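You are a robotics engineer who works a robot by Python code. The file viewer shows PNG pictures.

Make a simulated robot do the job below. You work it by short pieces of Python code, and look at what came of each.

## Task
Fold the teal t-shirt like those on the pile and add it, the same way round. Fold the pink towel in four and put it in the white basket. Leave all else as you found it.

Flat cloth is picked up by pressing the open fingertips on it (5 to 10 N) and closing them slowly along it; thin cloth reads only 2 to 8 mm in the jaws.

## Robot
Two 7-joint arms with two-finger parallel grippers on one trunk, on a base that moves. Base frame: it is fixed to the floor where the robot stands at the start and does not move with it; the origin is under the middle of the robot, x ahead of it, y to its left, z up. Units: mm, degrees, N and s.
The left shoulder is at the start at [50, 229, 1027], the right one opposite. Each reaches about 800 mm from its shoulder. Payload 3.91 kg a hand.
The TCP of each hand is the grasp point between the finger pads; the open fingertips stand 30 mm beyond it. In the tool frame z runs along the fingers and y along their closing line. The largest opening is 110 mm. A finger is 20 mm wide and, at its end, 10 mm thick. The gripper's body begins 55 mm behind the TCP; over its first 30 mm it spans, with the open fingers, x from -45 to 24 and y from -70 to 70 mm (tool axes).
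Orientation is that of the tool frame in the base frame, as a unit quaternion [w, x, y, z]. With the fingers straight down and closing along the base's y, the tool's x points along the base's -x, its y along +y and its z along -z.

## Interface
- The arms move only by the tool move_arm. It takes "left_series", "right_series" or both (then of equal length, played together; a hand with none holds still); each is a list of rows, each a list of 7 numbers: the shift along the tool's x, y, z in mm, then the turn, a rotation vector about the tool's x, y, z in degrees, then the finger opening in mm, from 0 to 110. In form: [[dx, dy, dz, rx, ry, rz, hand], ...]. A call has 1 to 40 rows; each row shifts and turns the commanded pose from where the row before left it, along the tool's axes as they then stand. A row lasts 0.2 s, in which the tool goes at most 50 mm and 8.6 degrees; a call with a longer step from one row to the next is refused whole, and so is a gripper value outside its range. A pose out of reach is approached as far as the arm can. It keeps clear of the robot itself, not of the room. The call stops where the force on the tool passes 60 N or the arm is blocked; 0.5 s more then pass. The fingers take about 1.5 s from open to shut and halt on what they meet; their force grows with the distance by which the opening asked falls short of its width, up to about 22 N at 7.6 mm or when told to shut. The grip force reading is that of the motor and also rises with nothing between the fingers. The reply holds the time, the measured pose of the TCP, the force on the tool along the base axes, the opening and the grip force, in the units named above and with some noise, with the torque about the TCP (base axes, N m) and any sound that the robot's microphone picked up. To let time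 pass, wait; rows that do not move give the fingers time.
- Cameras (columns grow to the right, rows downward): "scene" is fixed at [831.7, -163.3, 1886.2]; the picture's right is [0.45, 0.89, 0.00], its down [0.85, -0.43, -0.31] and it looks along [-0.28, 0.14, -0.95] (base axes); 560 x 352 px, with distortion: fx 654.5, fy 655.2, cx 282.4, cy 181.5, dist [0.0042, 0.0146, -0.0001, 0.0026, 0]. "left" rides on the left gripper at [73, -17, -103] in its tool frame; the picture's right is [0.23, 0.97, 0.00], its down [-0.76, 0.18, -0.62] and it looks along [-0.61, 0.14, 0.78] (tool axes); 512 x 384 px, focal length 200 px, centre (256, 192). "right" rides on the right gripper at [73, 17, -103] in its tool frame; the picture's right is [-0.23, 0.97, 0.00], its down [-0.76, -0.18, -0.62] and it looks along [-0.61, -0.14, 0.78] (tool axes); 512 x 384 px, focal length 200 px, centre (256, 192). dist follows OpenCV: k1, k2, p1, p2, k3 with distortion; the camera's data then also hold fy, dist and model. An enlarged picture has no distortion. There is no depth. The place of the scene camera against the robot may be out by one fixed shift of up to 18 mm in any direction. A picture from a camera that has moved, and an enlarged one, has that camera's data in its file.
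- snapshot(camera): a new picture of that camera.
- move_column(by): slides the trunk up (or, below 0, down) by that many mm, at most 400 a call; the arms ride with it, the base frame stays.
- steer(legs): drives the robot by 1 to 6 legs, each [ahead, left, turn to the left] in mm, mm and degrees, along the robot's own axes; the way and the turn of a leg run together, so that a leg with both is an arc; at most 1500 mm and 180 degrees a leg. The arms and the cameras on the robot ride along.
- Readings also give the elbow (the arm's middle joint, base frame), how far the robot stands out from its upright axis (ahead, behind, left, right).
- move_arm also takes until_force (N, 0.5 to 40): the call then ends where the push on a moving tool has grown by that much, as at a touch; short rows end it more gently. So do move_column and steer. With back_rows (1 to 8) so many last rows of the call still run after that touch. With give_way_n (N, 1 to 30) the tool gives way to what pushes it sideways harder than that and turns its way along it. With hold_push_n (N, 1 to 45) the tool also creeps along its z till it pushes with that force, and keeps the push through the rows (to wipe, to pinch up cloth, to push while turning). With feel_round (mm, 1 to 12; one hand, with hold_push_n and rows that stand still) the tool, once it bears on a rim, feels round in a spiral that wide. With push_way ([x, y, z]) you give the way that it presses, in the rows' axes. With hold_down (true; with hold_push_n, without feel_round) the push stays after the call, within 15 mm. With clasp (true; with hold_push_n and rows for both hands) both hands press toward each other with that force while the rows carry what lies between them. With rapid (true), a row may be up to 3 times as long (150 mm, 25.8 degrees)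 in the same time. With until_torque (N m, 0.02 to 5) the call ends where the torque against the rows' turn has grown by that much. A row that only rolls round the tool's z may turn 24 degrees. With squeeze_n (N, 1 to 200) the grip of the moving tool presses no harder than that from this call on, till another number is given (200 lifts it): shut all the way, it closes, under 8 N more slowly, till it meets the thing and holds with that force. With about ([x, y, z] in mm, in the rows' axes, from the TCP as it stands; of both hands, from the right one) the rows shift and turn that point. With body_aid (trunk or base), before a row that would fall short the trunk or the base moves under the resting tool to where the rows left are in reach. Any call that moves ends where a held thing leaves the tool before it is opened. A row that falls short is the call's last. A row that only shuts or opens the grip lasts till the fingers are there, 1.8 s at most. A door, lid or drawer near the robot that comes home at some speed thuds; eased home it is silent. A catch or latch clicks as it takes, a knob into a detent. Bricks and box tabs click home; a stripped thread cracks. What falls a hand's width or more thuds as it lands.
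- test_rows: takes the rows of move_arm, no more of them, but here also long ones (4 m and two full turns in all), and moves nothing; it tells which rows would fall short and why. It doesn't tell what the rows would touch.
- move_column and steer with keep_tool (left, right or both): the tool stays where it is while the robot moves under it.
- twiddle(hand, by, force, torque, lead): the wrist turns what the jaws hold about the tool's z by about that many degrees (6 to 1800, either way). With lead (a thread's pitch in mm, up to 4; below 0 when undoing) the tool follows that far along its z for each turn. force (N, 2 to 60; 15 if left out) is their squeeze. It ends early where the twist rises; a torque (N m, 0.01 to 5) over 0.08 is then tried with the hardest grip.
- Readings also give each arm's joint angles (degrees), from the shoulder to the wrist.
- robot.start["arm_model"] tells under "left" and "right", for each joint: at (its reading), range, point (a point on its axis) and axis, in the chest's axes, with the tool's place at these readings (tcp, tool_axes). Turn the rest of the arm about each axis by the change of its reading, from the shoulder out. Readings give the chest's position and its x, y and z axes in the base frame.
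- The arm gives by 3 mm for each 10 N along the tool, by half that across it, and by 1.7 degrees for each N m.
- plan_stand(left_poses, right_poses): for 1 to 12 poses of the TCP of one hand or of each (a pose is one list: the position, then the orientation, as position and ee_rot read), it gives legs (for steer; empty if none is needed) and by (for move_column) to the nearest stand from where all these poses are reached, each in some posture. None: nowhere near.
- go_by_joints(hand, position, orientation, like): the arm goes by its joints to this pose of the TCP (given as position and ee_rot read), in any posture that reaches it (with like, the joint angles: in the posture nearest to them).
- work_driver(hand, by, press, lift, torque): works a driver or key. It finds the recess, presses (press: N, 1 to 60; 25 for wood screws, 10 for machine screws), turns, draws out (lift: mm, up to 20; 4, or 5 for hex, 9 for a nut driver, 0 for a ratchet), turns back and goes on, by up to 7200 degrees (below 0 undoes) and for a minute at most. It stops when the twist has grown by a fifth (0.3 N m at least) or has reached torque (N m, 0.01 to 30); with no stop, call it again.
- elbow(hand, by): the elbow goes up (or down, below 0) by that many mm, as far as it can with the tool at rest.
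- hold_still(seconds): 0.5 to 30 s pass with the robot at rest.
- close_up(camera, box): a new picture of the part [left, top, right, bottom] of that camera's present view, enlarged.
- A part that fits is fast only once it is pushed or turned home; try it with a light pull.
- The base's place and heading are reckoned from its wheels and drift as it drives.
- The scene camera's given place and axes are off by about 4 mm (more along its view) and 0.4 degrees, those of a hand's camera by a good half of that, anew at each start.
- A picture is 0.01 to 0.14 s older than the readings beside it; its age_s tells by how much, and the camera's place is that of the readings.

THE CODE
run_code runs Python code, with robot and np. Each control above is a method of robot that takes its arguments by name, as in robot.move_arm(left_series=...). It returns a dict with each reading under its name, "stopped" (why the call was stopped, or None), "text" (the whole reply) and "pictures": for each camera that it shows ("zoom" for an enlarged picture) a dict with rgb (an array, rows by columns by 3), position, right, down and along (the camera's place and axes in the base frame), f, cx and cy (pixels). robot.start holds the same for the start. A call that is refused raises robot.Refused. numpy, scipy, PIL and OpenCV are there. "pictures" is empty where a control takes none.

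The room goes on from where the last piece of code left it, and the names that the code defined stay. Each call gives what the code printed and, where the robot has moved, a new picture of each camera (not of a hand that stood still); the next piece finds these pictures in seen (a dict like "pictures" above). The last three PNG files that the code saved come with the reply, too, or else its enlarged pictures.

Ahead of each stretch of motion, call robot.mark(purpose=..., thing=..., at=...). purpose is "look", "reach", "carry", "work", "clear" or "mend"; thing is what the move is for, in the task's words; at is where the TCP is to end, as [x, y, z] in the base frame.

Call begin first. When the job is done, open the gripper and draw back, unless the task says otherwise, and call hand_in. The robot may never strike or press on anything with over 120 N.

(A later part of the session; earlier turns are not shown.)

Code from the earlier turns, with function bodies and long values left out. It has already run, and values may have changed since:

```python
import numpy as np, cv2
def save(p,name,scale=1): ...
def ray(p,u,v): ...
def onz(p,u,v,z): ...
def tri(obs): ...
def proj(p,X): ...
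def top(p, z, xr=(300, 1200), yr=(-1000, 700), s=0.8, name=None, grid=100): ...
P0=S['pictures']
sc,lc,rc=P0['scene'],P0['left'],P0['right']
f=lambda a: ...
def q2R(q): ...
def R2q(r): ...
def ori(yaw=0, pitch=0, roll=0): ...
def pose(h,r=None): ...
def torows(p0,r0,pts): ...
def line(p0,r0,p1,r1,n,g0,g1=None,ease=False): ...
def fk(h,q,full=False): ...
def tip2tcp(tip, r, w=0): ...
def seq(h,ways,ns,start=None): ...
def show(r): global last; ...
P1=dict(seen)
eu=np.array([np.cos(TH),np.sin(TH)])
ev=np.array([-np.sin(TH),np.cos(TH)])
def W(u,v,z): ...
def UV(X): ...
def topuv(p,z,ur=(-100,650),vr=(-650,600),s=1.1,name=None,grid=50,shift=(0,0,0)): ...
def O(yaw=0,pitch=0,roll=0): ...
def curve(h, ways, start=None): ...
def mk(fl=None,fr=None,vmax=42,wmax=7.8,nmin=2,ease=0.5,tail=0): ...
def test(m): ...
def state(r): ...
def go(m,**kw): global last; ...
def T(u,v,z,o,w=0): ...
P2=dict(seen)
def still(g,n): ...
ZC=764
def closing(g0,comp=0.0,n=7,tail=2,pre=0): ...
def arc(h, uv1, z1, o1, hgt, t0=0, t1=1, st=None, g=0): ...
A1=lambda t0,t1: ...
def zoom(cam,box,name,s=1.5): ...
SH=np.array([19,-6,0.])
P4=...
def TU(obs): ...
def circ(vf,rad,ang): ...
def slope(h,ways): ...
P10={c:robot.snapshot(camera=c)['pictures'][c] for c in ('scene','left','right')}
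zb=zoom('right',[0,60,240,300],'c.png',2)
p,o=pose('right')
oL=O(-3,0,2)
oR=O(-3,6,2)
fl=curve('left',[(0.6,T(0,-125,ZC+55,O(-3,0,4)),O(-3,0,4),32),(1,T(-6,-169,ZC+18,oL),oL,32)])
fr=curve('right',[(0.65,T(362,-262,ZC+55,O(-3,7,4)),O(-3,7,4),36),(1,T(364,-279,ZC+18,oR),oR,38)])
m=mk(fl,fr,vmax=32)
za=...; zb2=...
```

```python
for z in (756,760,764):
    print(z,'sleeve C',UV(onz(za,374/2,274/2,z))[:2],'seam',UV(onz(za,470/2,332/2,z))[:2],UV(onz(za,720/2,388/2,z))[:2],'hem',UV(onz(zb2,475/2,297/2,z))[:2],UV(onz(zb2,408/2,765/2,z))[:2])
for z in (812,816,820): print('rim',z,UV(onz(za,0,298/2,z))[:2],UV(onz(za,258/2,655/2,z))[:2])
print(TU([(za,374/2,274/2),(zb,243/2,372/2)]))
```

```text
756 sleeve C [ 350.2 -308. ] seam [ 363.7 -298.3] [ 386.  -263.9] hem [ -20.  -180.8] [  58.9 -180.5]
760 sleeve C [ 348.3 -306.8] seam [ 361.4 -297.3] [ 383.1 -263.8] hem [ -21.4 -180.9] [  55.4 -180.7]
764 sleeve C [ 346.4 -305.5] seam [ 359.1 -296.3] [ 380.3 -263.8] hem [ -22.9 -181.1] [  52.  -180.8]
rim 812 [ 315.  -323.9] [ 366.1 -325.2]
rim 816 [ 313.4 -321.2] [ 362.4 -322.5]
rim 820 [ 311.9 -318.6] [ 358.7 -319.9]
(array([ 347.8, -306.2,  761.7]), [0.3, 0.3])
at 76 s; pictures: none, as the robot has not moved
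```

```python
fl=curve('left',[(1,T(-7,-168,ZC+1,oL),oL,32)])
fr=curve('right',[(1,T(361,-280.5,ZC+1,oR),oR,39)])
r=go(mk(fl,fr,vmax=10))
robot.mark(purpose='work',thing='teal t-shirt',at=T(361,-264,ZC,oR).tolist())
r=go({'left_series':closing(32,13,pre=5,tail=3),'right_series':closing(39,17,pre=5,tail=3)},hold_push_n=6)
za=zoom('right',[170,90,330,210],'a.png',1.5); zb2=zoom('left',[190,90,330,195],'b.png',1.5)
```

```text
stopped None t 76.4 []
  left tip uvz [  -7.4 -168.   765.4] F [0.2, -0.2, -0.1] w 31.7 gf 0.0 elbow [  73.7  112.8 1017. ] q [88, -23, -97, 86, 89, -86, 107]
  right tip uvz [ 361.1 -280.9  766.3] F [-0.2, -0.2, 0.8] w 38.9 gf 0.1 elbow [  55.2 -367.3 1047. ] q [96, 34, -112, 57, -76, 71, -158]
stopped None t 79.7 []
  left tip uvz [  -6.6 -156.3  763.7] F [0.0, -1.6, 6.4] w 6.5 gf 4.6 elbow [  78.8  124.2 1017.1] q [88, -20, -97, 89, 88, -85, 108]
  right tip uvz [ 362.4 -264.1  765.4] F [-0.5, -1.4, 4.7] w 5.4 gf 1.9 elbow [  59.3 -359.9 1047. ] q [96, 33, -112, 57, -76, 71, -156]
at 80 s; pictures: scene, right, left, a.png, b.png
```

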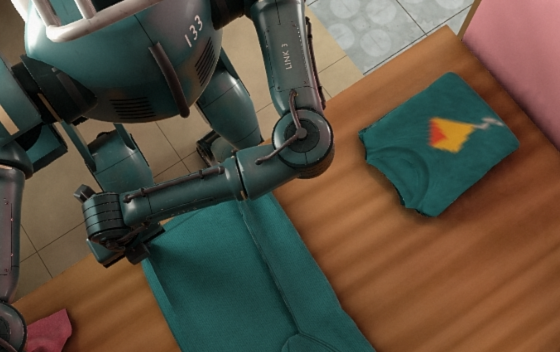

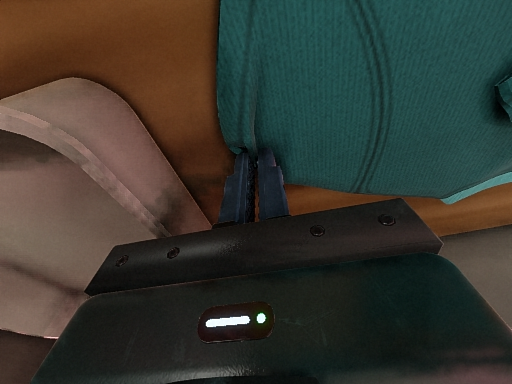

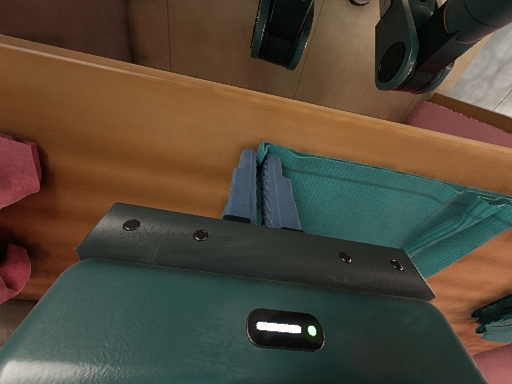

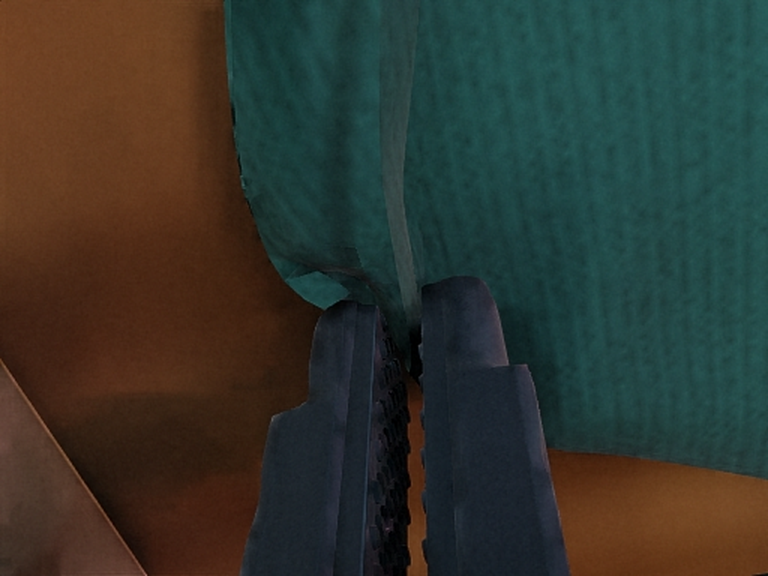

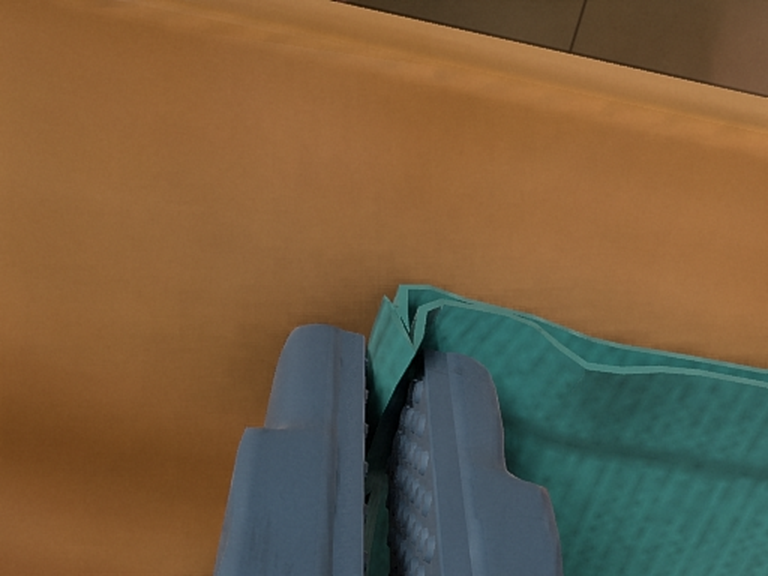

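```python
upL=[(0.5,-5,-130,26,O(-3,0,0)),(1,-4,-103,48,O(-3,0,-4))]
upR=[(0.5,366,-194,72,O(-3,14,0)),(1,370,-122,136,O(-3,22,-3))]
dnL=[(0.5,-3,-82,30,O(-3,0,-13)),(1,-2,-61,9,O(-3,0,-22))]
dnR=[(0.5,374,-55,77,O(-3,29,-8)),(1,377,12,15,O(-3,34,-14))]
both=lambda a,b:[(t/2,*x) for t,*x in a]+[(0.5+t/2,*x) for t,*x in b]
if test(mk(slope('left',both(upL,dnL)),slope('right',both(upR,dnR)),vmax=30)):
    robot.mark(purpose='work',thing='teal t-shirt',at=T(377,12,ZC+15,dnR[-1][-1]).tolist())
    m=mk(slope('left',upL),slope('right',upR),vmax=26)
    m={k:[[0,0,-0.8,0,0,0,0]]*2+v for k,v in m.items()}
    r=go(m)
    zoom('right',[130,0,370,180],'a.png',1.5);zoom('left',[170,70,370,220],'b.png',1.5)
```

```text
rows 18 every row is in reach
stopped None t 82.6 []
  left tip uvz [  -2.9 -102.   812.8] F [-0.3, 0.4, -0.6] w 6.1 gf 2.9 elbow [ 101.4  195.5 1033.9] q [91, -6, -90, 107, 90, -86, 111]
  right tip uvz [ 369.7 -121.2  901.8] F [-0.1, -0.8, 0.1] w 3.2 gf 22.0 elbow [  66.7 -307.2 1127.1] q [111, 22, -110, 74, -87, 73, -128]
at 83 s; pictures: scene, right, left, a.png, b.png
```

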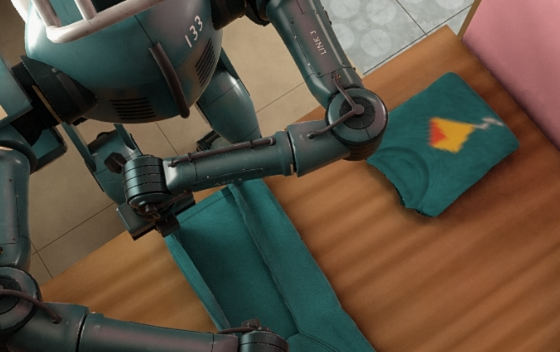

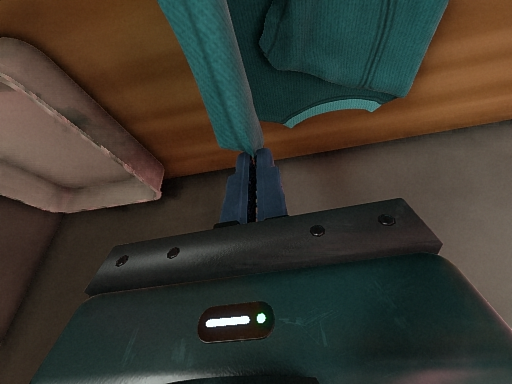

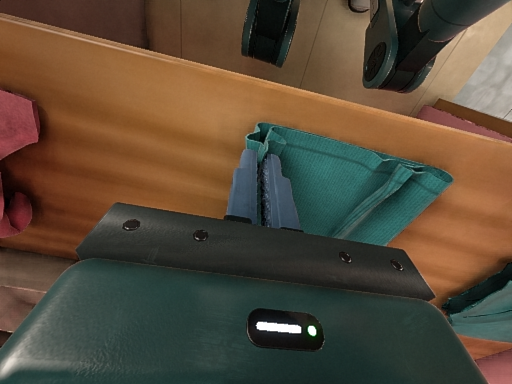

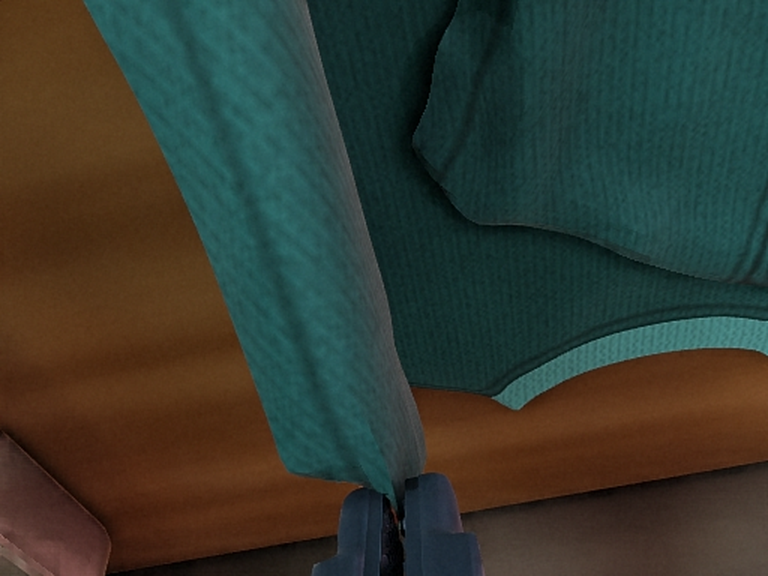

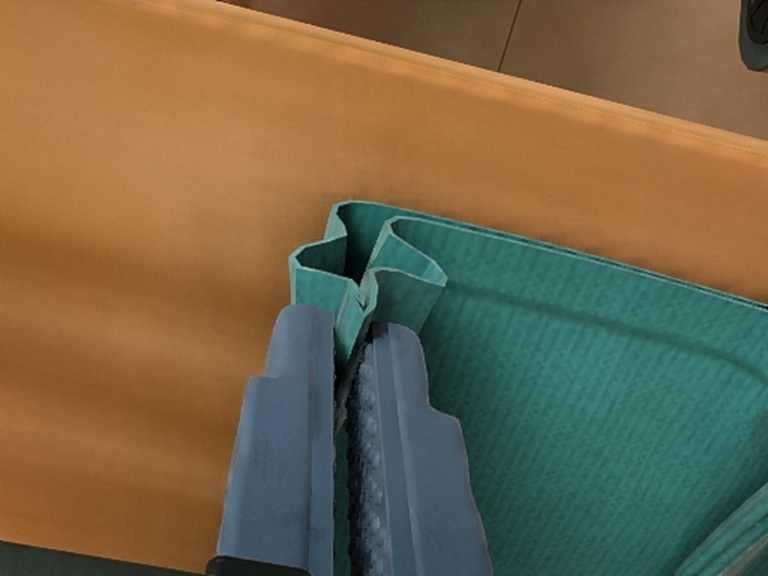

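```python
dnL=[(0.5,-3,-80,34,O(-3,0,-13)),(1,-2,-58,10,O(-3,0,-22))]
dnR=[(0.5,374,-55,79,O(-3,29,-8)),(1,377,12,15,O(-3,34,-14))]
r=go(mk(slope('left',dnL),slope('right',dnR),vmax=24))
P11={c:robot.snapshot(camera=c)['pictures'][c] for c in ('scene','left','right')}
topuv(P11['scene'],762,(-60,480),(-250,250),1.6,name='b.png',shift=SH);topuv(P11['right'],764,(250,560),(-250,250),2,name='c.png');zoom('left',[170,70,370,220],'a.png',1.5)
```

```text
stopped None t 85.8 []
  left tip uvz [ -2.7 -57.7 777.5] F [0.7, 0.1, 0.1] w 5.8 gf 3.2 elbow [ 99.1 308.4 984. ] q [82, 14, -94, 126, 73, -70, 111]
  right tip uvz [376.4  12.3 787.4] F [-0.5, -1.2, 1.0] w 3.2 gf 21.6 elbow [  96.1 -169.3 1071.8] q [100, -4, -121, 64, -105, 67, -106]
at 86 s; pictures: scene, right, left, b.png, c.png, a.png
```

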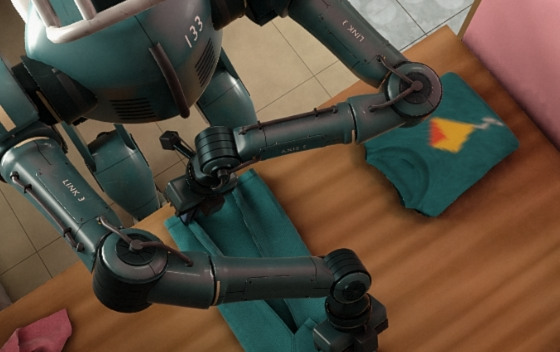

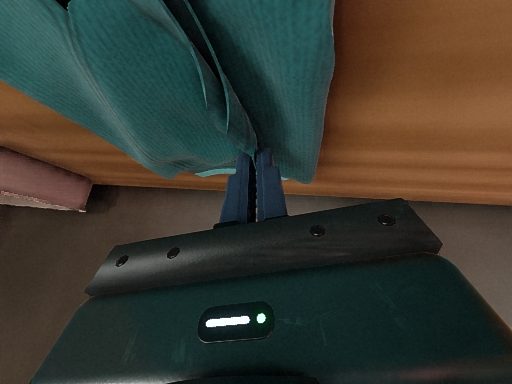

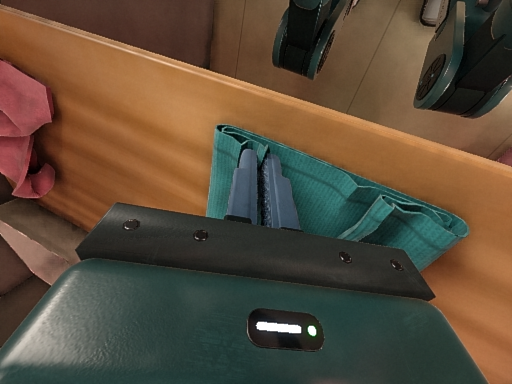

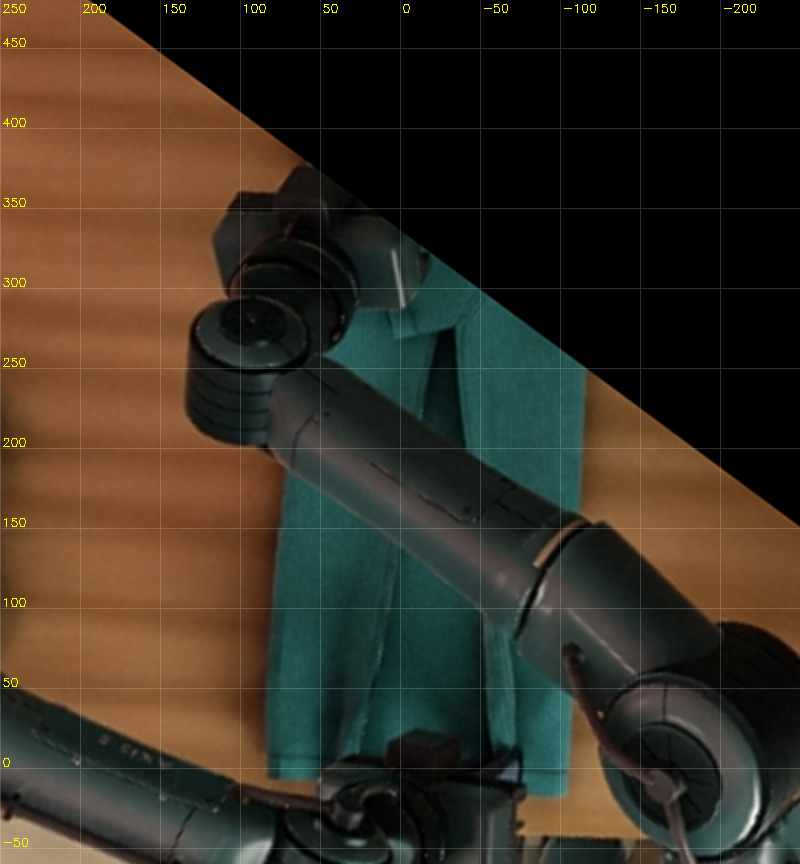

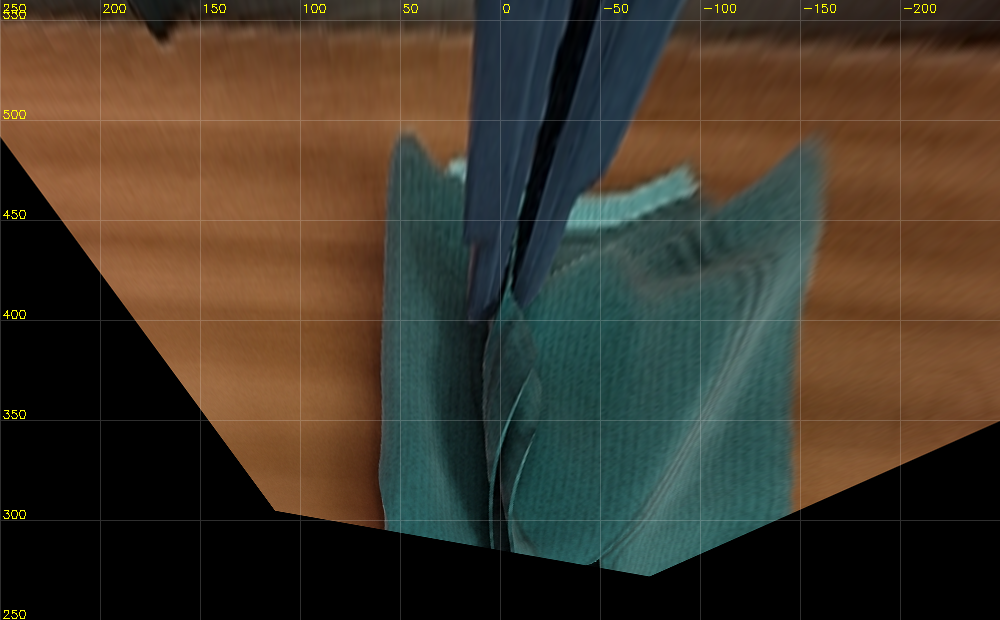

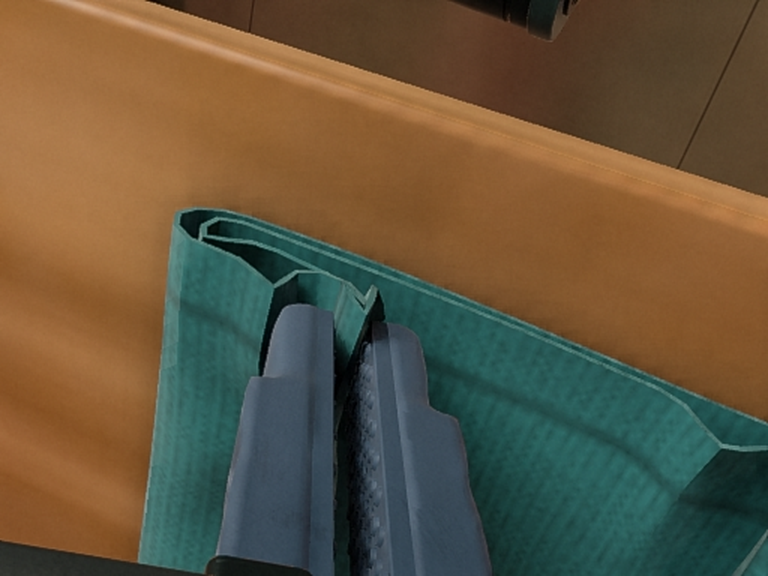

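```python
o=O(-3,35,-14)
m=mk(None,slope('right',[(1,372,30,14,o)]),vmax=10)
if test(m):
    r=go(m)
    P12={c:robot.snapshot(camera=c)['pictures'][c] for c in ('right',)}
    topuv(P12['right'],766,(250,560),(-250,250),2,name='c.png')
```

```text
rows 2 every row is in reach
stopped None t 87.0 []
  left tip uvz [ -3.  -57.9 777.7] F [0.6, 0.0, -0.1] w 5.8 gf 3.1 elbow [ 99.1 308.4 984. ] q [82, 14, -94, 126, 73, -70, 111]
  right tip uvz [371.3  29.9 786.3] F [-0.4, -0.9, 0.6] w 3.2 gf 21.7 elbow [  95.4 -155.8 1070. ] q [100, -6, -121, 63, -106, 68, -104]
at 87 s; pictures: scene, right, c.png
```

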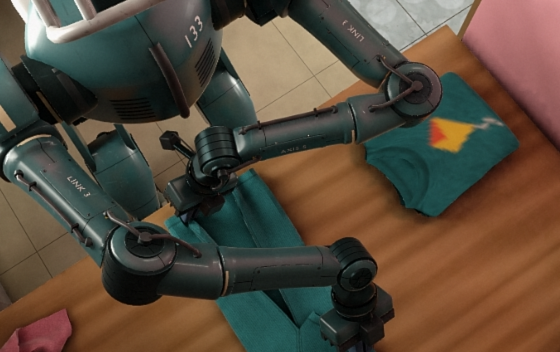

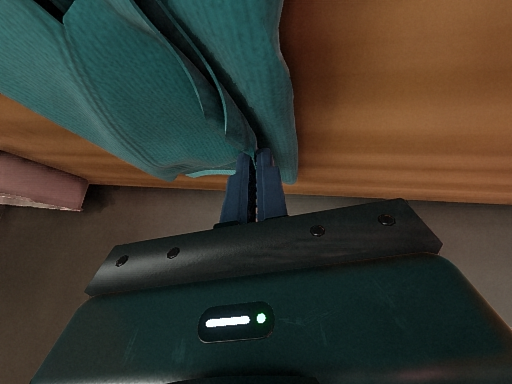

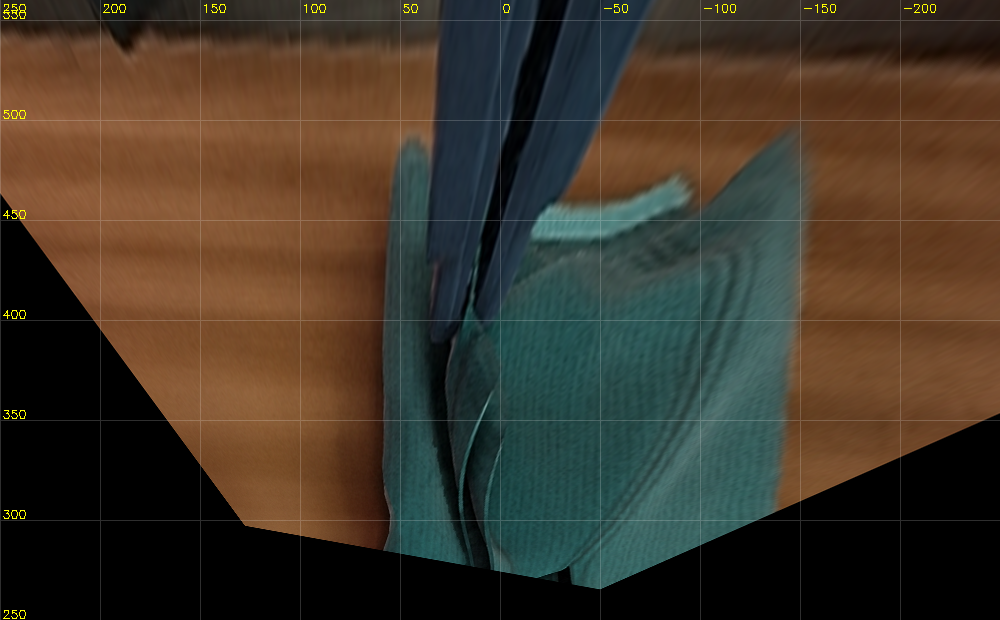

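```python
robot.mark(purpose='clear',thing='teal t-shirt',at=T(365,20,ZC+100,O(-3,28,0)).tolist())
a=O(-3,0,-22); b=O(-3,35,-14)
fl=curve('left',[(0.35,T(-3,-53,ZC+13,a,2),a,20),(0.65,T(0,-35,ZC+30,O(-3,2,-17),2),O(-3,2,-17),26),(1,T(25,40,ZC+100,O(-3,10,-5)),O(-3,10,-5),36)])
fr=curve('right',[(0.35,T(371,35,ZC+18,b,2),b,18),(0.65,T(370,47,ZC+42,O(-3,33,-10),2),O(-3,33,-10),26),(1,T(355,10,ZC+125,O(-3,25,0)),O(-3,25,0),40)])
m=mk(fl,fr,nmin=10,ease=0.2)
if test(m):
    r=go(m)
    P13={c:robot.snapshot(camera=c)['pictures'][c] for c in ('scene','left','right')}
    topuv(P13['right'],766,(220,560),(-250,200),2.4,name='a.png');topuv(P13['left'],766,(-60,480),(-250,250),1.6,name='b.png');z13=zoom('right',[110,0,360,170],'c.png',2)
```

```text
rows 10 every row is in reach
stopped None t 89.7 []
  left tip uvz [ 25.6  39.3 866.4] F [-0.5, 0.2, -0.2] w 36.4 gf 0.1 elbow [  89.8  342.6 1078.2] q [100, 21, -85, 134, 91, -89, 111]
  right tip uvz [355.7   9.9 893.3] F [-0.1, -0.4, 0.4] w 40.3 gf 0.1 elbow [  86.9 -227.4 1120.2] q [108, 7, -107, 69, -90, 72, -115]
at 90 s; pictures: scene, right, left, a.png, b.png, c.png
```

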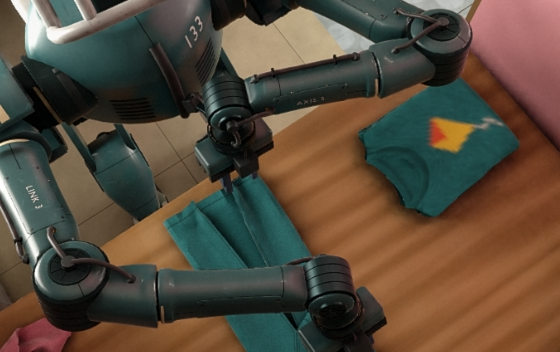

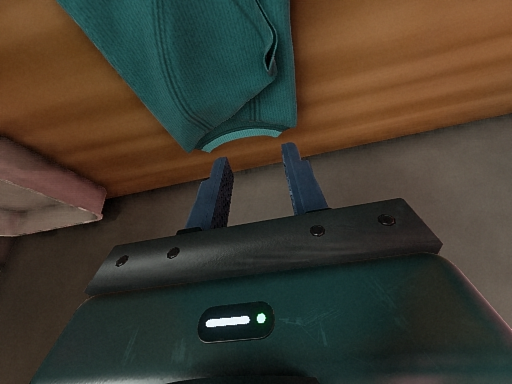

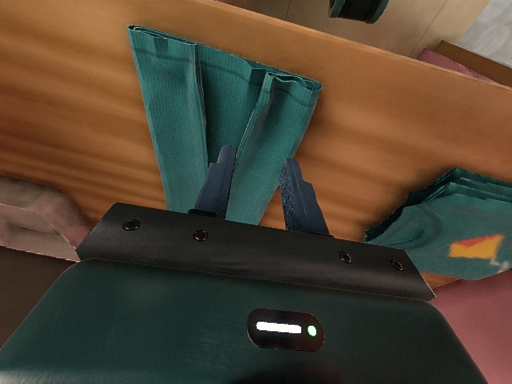

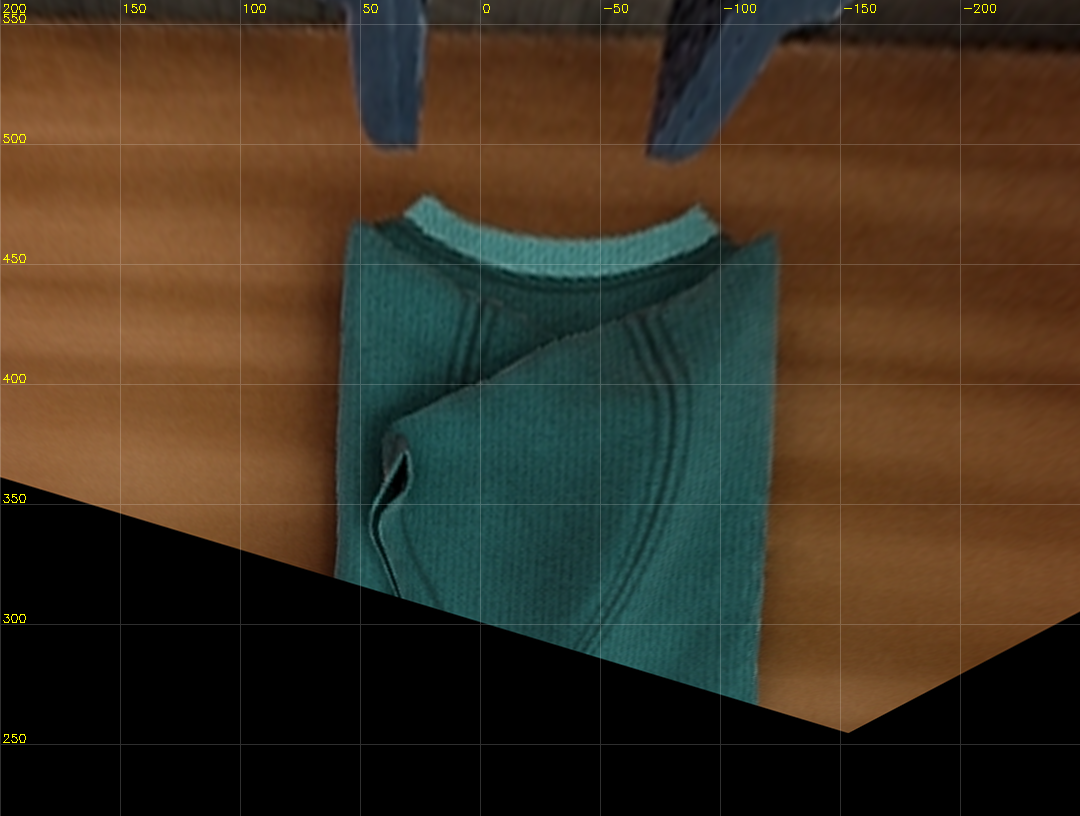

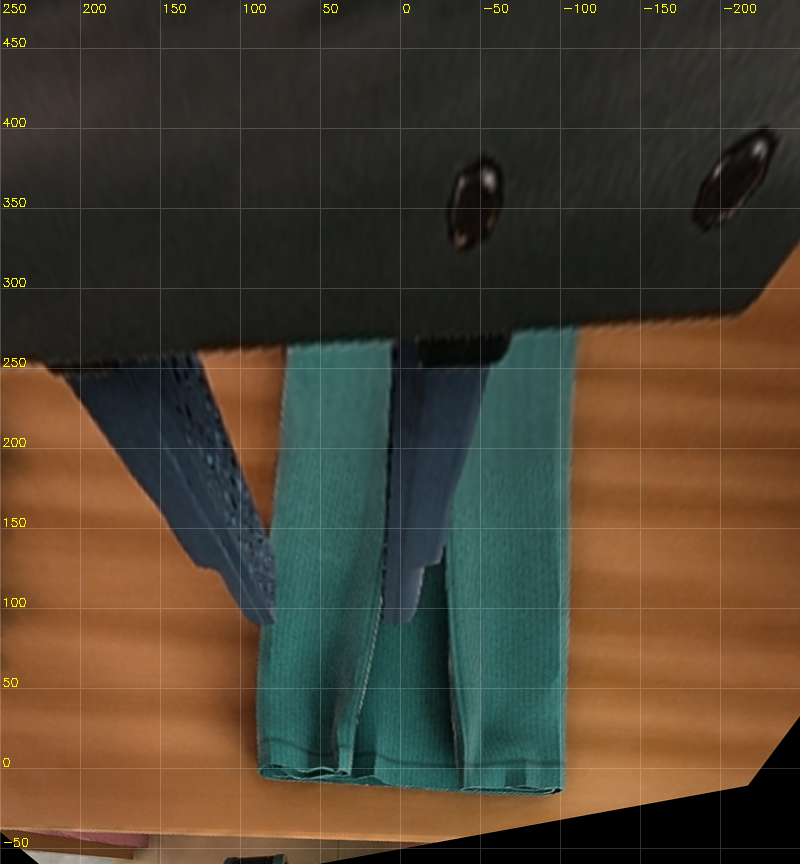

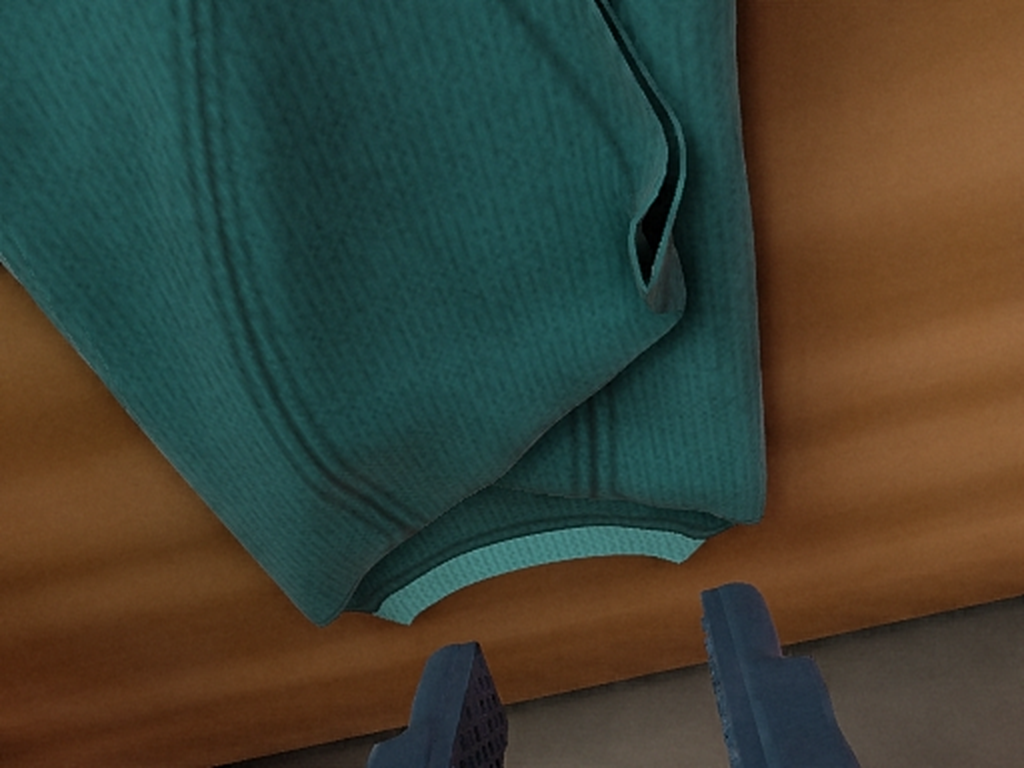

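```python
zs=zoom('scene',[340,0,560,230],'a.png',2.2)
zl=zoom('left',[352,140,512,300],'b.png',2)
save(P1['left'],'c.png',2.5)
for P in (P0,P1,P2,P4,P13): print(UV(P['left']['position']))
```

```text
[-124.6  248.8 1102.1]
[  72.7  122.2 1102.2]
[242.3 235.  876.5]
[ 216.    14.  1016.9]
[-69.5  37.3 985.7]
at 90 s; pictures: a.png, b.png, c.png
```

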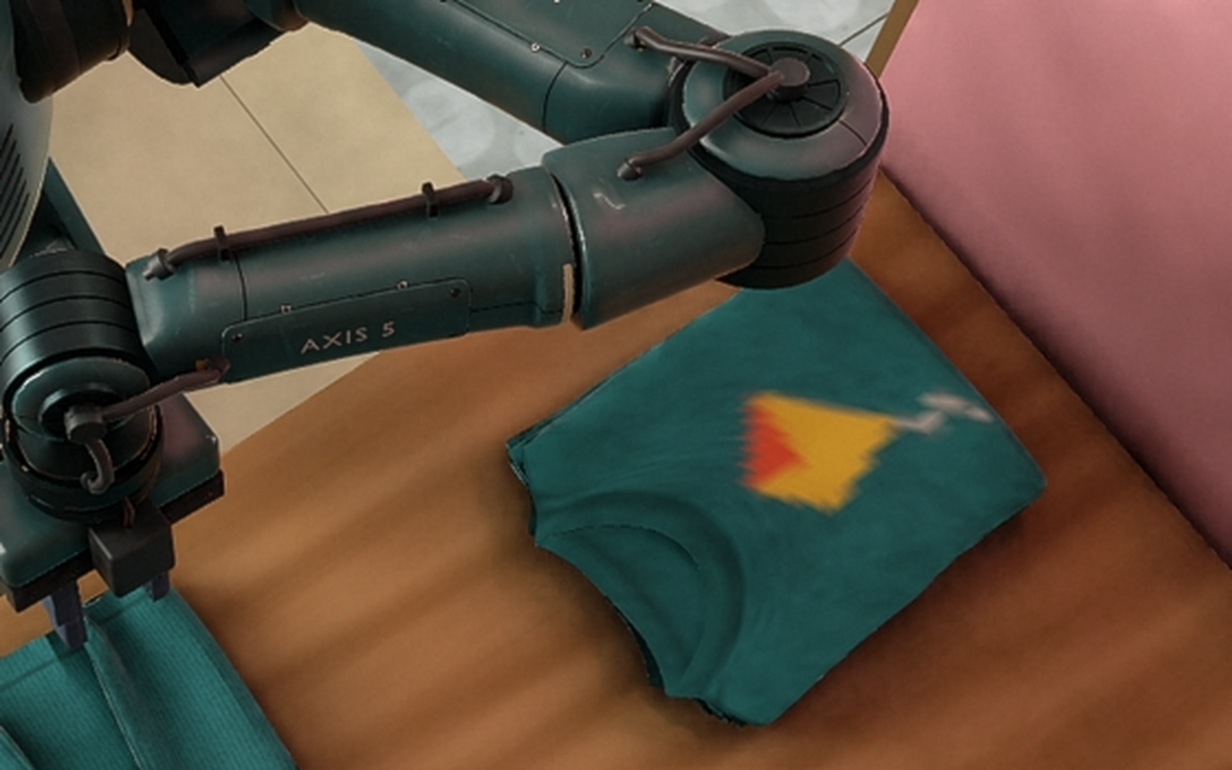

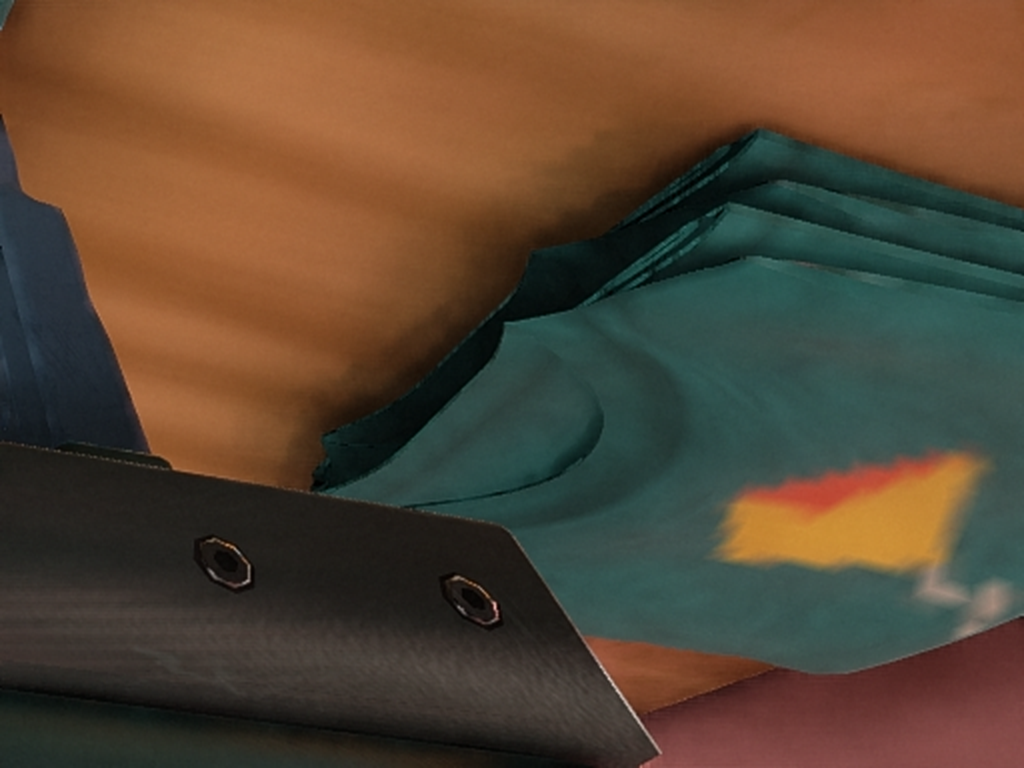

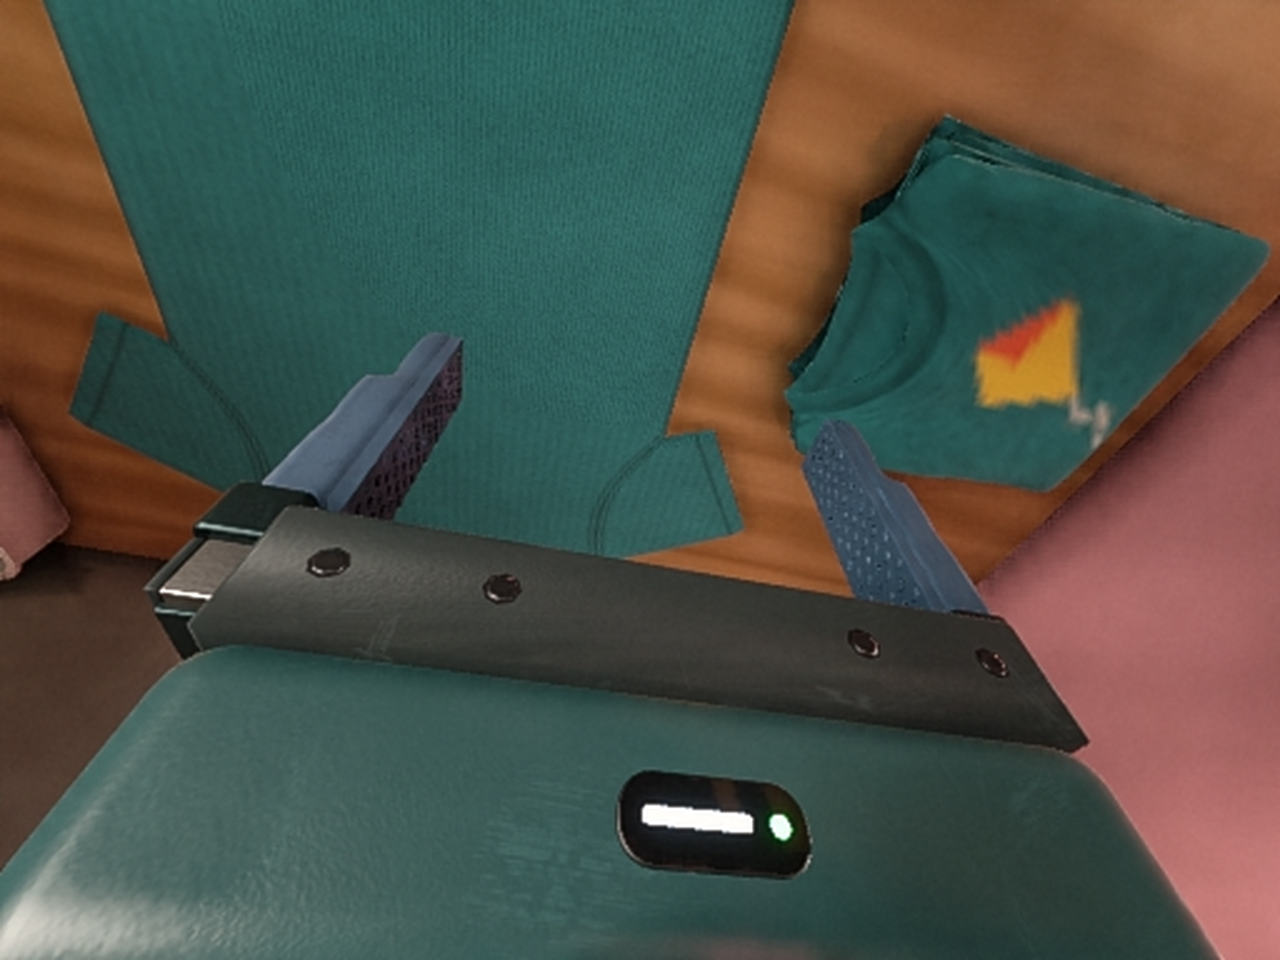

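```python
L1=P1['left']; L0=P0['left']
print('collar near tip',TU([(L1,f(852),f(232)),(zl,503/2,323/2)]))
print('shoulder near',TU([(L1,f(945),f(152)),(zl,745/2,257/2)]))
print('hem near (top shirt)',TU([(L1,f(935),f(138)),(zl,725/2,204/2)]))
print('hem near (low shirt)',TU([(L1,f(945),f(116)),(zl,757/2,129/2)]))
print('kite tips',TU([(L1,f(1070),f(300)),(zl,975/2,455/2)]),TU([(L1,f(983),f(405)),(zl,722/2,557/2)]))
print('far fold corner',TU([(L1,f(1047),f(490)),(zl,838/2,674/2)]))
print('near fold corner',TU([(L1,f(1268),f(250)),(L0,f(946),f(445))]))
for z in (795,805): print(z,[UV(onz(L1,f(a),f(b),z))[:2] for a,b in ((1268,250),(1047,490),(788,395),(800,445),(852,232),(945,152))])
print('table left edge',[UV(onz(L1,f(a),f(b),758))[:2] for a,b in ((1280,297),(977,585))],[UV(onz(L0,f(a),f(b),758))[:2] for a,b in ((1091,308),(950,535))])
# partition: front edge of the pink face in two start pictures, as vertical line
def hline(p,u,v):
    o,d=ray(p,u,v); return UV(o),(np.array([d[:2]@eu,d[:2]@ev,d[2]]))
def isect(a,b):
    (o1,d1),(o2,d2)=a,b; t=np.linalg.solve(np.array([d1[:2],-d2[:2]]).T,(o2-o1)[:2]); return (o1+d1*t[0]).round(),(o2+d2*t[1]).round()
scs=dict(P0['scene']); scs['position']=scs['position']+SH
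print('pink front edge',isect(hline(scs,f(1190),f(30)),hline(L0,f(1250),f(455))))
print('frame front edge',isect(hline(scs,f(1172),f(30)),hline(L0,f(1250),f(365))),isect(hline(scs,f(1172),f(30)),hline(L0,f(1250),f(337))))
print('pink foot',UV(onz(L0,f(808),f(195),0)),UV(onz(L0,f(785),f(268),0)),UV(onz(rc,f(1022),f(68),0)),UV(onz(rc,f(1014),f(250),0)))
```

```text
collar near tip (array([111.8, 253.5, 790.2]), [0.9, 0.9])
shoulder near (array([ 66.1, 279.2, 797.7]), [0.6, 0.6])
hem near (top shirt) (array([ 61.4, 277.5, 783.8]), [0.7, 0.7])
hem near (low shirt) (array([ 50.4, 287. , 763.8]), [0.5, 0.5])
kite tips (array([115.7, 396.4, 799.2]), [0.2, 0.2]) (array([191.6, 391.5, 798.1]), [0.6, 0.6])
far fold corner (array([243.9, 483.6, 804.1]), [0.8, 0.8])
near fold corner (array([ 67.2, 481.3, 802.3]), [0.3, 0.3])
795 [array([ 67. , 489.7]), array([249.5, 493.7]), array([215.2, 258.3]), array([252.4, 283.7]), array([110.8, 252.2]), array([ 65.6, 281. ])]
805 [array([ 67.2, 477.7]), array([243.7, 481.6]), array([210.6, 253.8]), array([246.6, 278.4]), array([109.5, 248. ]), array([ 65.8, 275.9])]
table left edge [array([ 88.6, 571.3]), array([399.6, 559.4])] [array([-21.7, 565.5]), array([198. , 566.1])]
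pink front edge (array([ 13., 586., 824.]), array([ 13., 586., 882.]))
frame front edge (array([-16., 616., 760.]), array([-16., 616., 828.])) (array([-24., 633., 734.]), array([-24., 633., 804.]))
pink foot [ 26.2 580.3   0. ] [162.3 568.2   0. ] [ 21.5 566.    0. ] [334.  564.3   0. ]
at 90 s; pictures: none, as the robot has not moved
```

```python
AX=-3.3
def OH(sp,lean,yaw=AX): return O(yaw-90,sp,lean)
for sp in (8,11,14):
    oL=OH(sp,5); oR=OH(-sp,5)
    fl=curve('left',[(0.6,T(20,75,ZC+80,O(-58,8,2)),O(-58,8,2),38),(1,T(9,56,ZC+28,oL),oL,38)])
    fr=curve('right',[(0.3,T(250,-70,ZC+125,O(-30,12,0)),O(-30,12,0),40),(0.7,T(50,-105,ZC+85,O(-72,-4,3)),O(-72,-4,3),38),(1,T(3,-70,ZC+28,oR),oR,38)])
    m=mk(fl,fr,vmax=45,wmax=8.2)
    if test(m): break
print(sp)
```

```text
rows 17 right hand would fall short: row 15, 16 (row 15: joint 4 at its end (1 is at the shoulder); short by 11.0 mm and 3.0 degrees; the last pose is in reach with the trunk moved by 50.0 mm; with body_aid the robot looks for a place from which the rows are in reach)
rows 17 right hand would fall short: row 15, 16 (row 15: joint 4 at its end (1 is at the shoulder); short by 15.0 mm and 4.0 degrees; the last pose is in reach with the trunk moved by -100.0 mm; with body_aid the robot looks for a place from which the rows are in reach)
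rows 17 right hand would fall short: row 14, 15, 16 (row 14: joint 4 at its end (1 is at the shoulder); short by 4.0 mm and 1.0 degrees; the last pose is in reach with the trunk moved by 100.0 mm; with body_aid the robot looks for a place from which the rows are in reach)
14
at 90 s; pictures: scene
```

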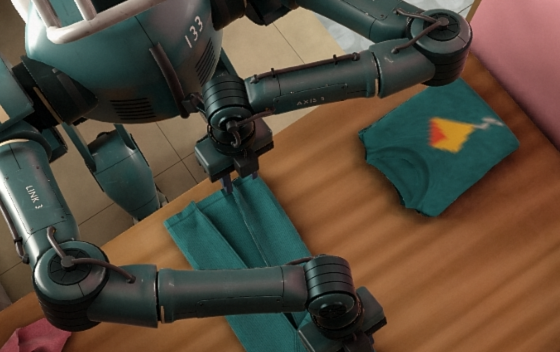

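```python
oL=OH(10,5); oR=OH(-3,5)
fl=curve('left',[(0.6,T(20,75,ZC+80,O(-58,8,2)),O(-58,8,2),38),(1,T(9,56,ZC+22,oL),oL,38)])
fr=curve('right',[(0.3,T(250,-70,ZC+125,O(-30,12,0)),O(-30,12,0),40),(0.7,T(60,-90,ZC+80,O(-72,0,3)),O(-72,0,3),38),(1,T(3,-70,ZC+22,oR),oR,38)])
m=mk(fl,fr,vmax=45,wmax=8.2); ok=test(m)
# the whole fold, coarse
Lw=[(W(20,75,ZC+80),O(-58,8,2),38),(W(9,56,ZC),oL,38),(W(22,56,ZC+60),OH(10,0),0),(W(35,55,ZC+195),OH(10,0),0),(W(130,50,ZC+210),OH(10,0),0),(W(240,44,ZC+120),OH(10,0),0),(W(335,38,ZC+20),OH(10,-5),0)]
Rw=[(W(60,-90,ZC+80),O(-72,0,3),38),(W(3,-70,ZC),oR,38),(W(16,-70,ZC+60),OH(-3,0),0),(W(29,-71,ZC+195),OH(-3,0),0),(W(124,-76,ZC+210),OH(-3,0),0),(W(234,-82,ZC+120),OH(-3,0),0),(W(329,-88,ZC+20),OH(-3,-5),0)]
ns=[8,4,4,4,4,4,4]
print(robot.test_rows(left_series=seq('left',Lw,ns),right_series=seq('right',Rw,ns))['text'])
```

```text
rows 17 every row is in reach
every row is in reach
at 90 s; pictures: scene
```

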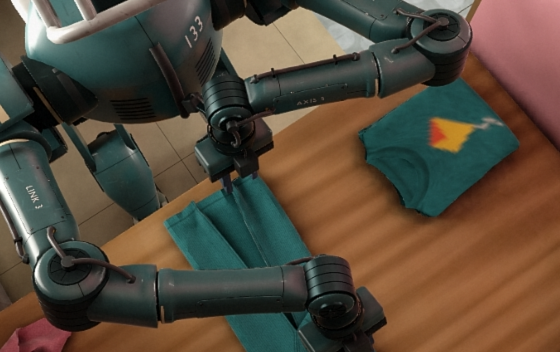

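```python
robot.mark(purpose='reach',thing='teal t-shirt',at=T(9,56,ZC,oL).tolist())
r=go(m)
za=zoom('right',[160,60,360,210],'a.png',2); zb2=zoom('left',[160,60,360,210],'b.png',2)
```

```text
stopped None t 93.5 []
  left tip uvz [  8.6  56.1 787.7] F [-0.3, 0.4, -0.3] w 36.4 gf 0.0 elbow [  78.6  383.1 1015.2] q [88, 29, -94, 139, 77, -80, 18]
  right tip uvz [  3.  -69.5 786.3] F [-0.1, -0.3, 0.0] w 37.1 gf 0.1 elbow [  47.7 -344.4 1132. ] q [114, 30, -117, 143, -95, 64, 24]
at 93 s; pictures: scene, right, left, a.png, b.png
```

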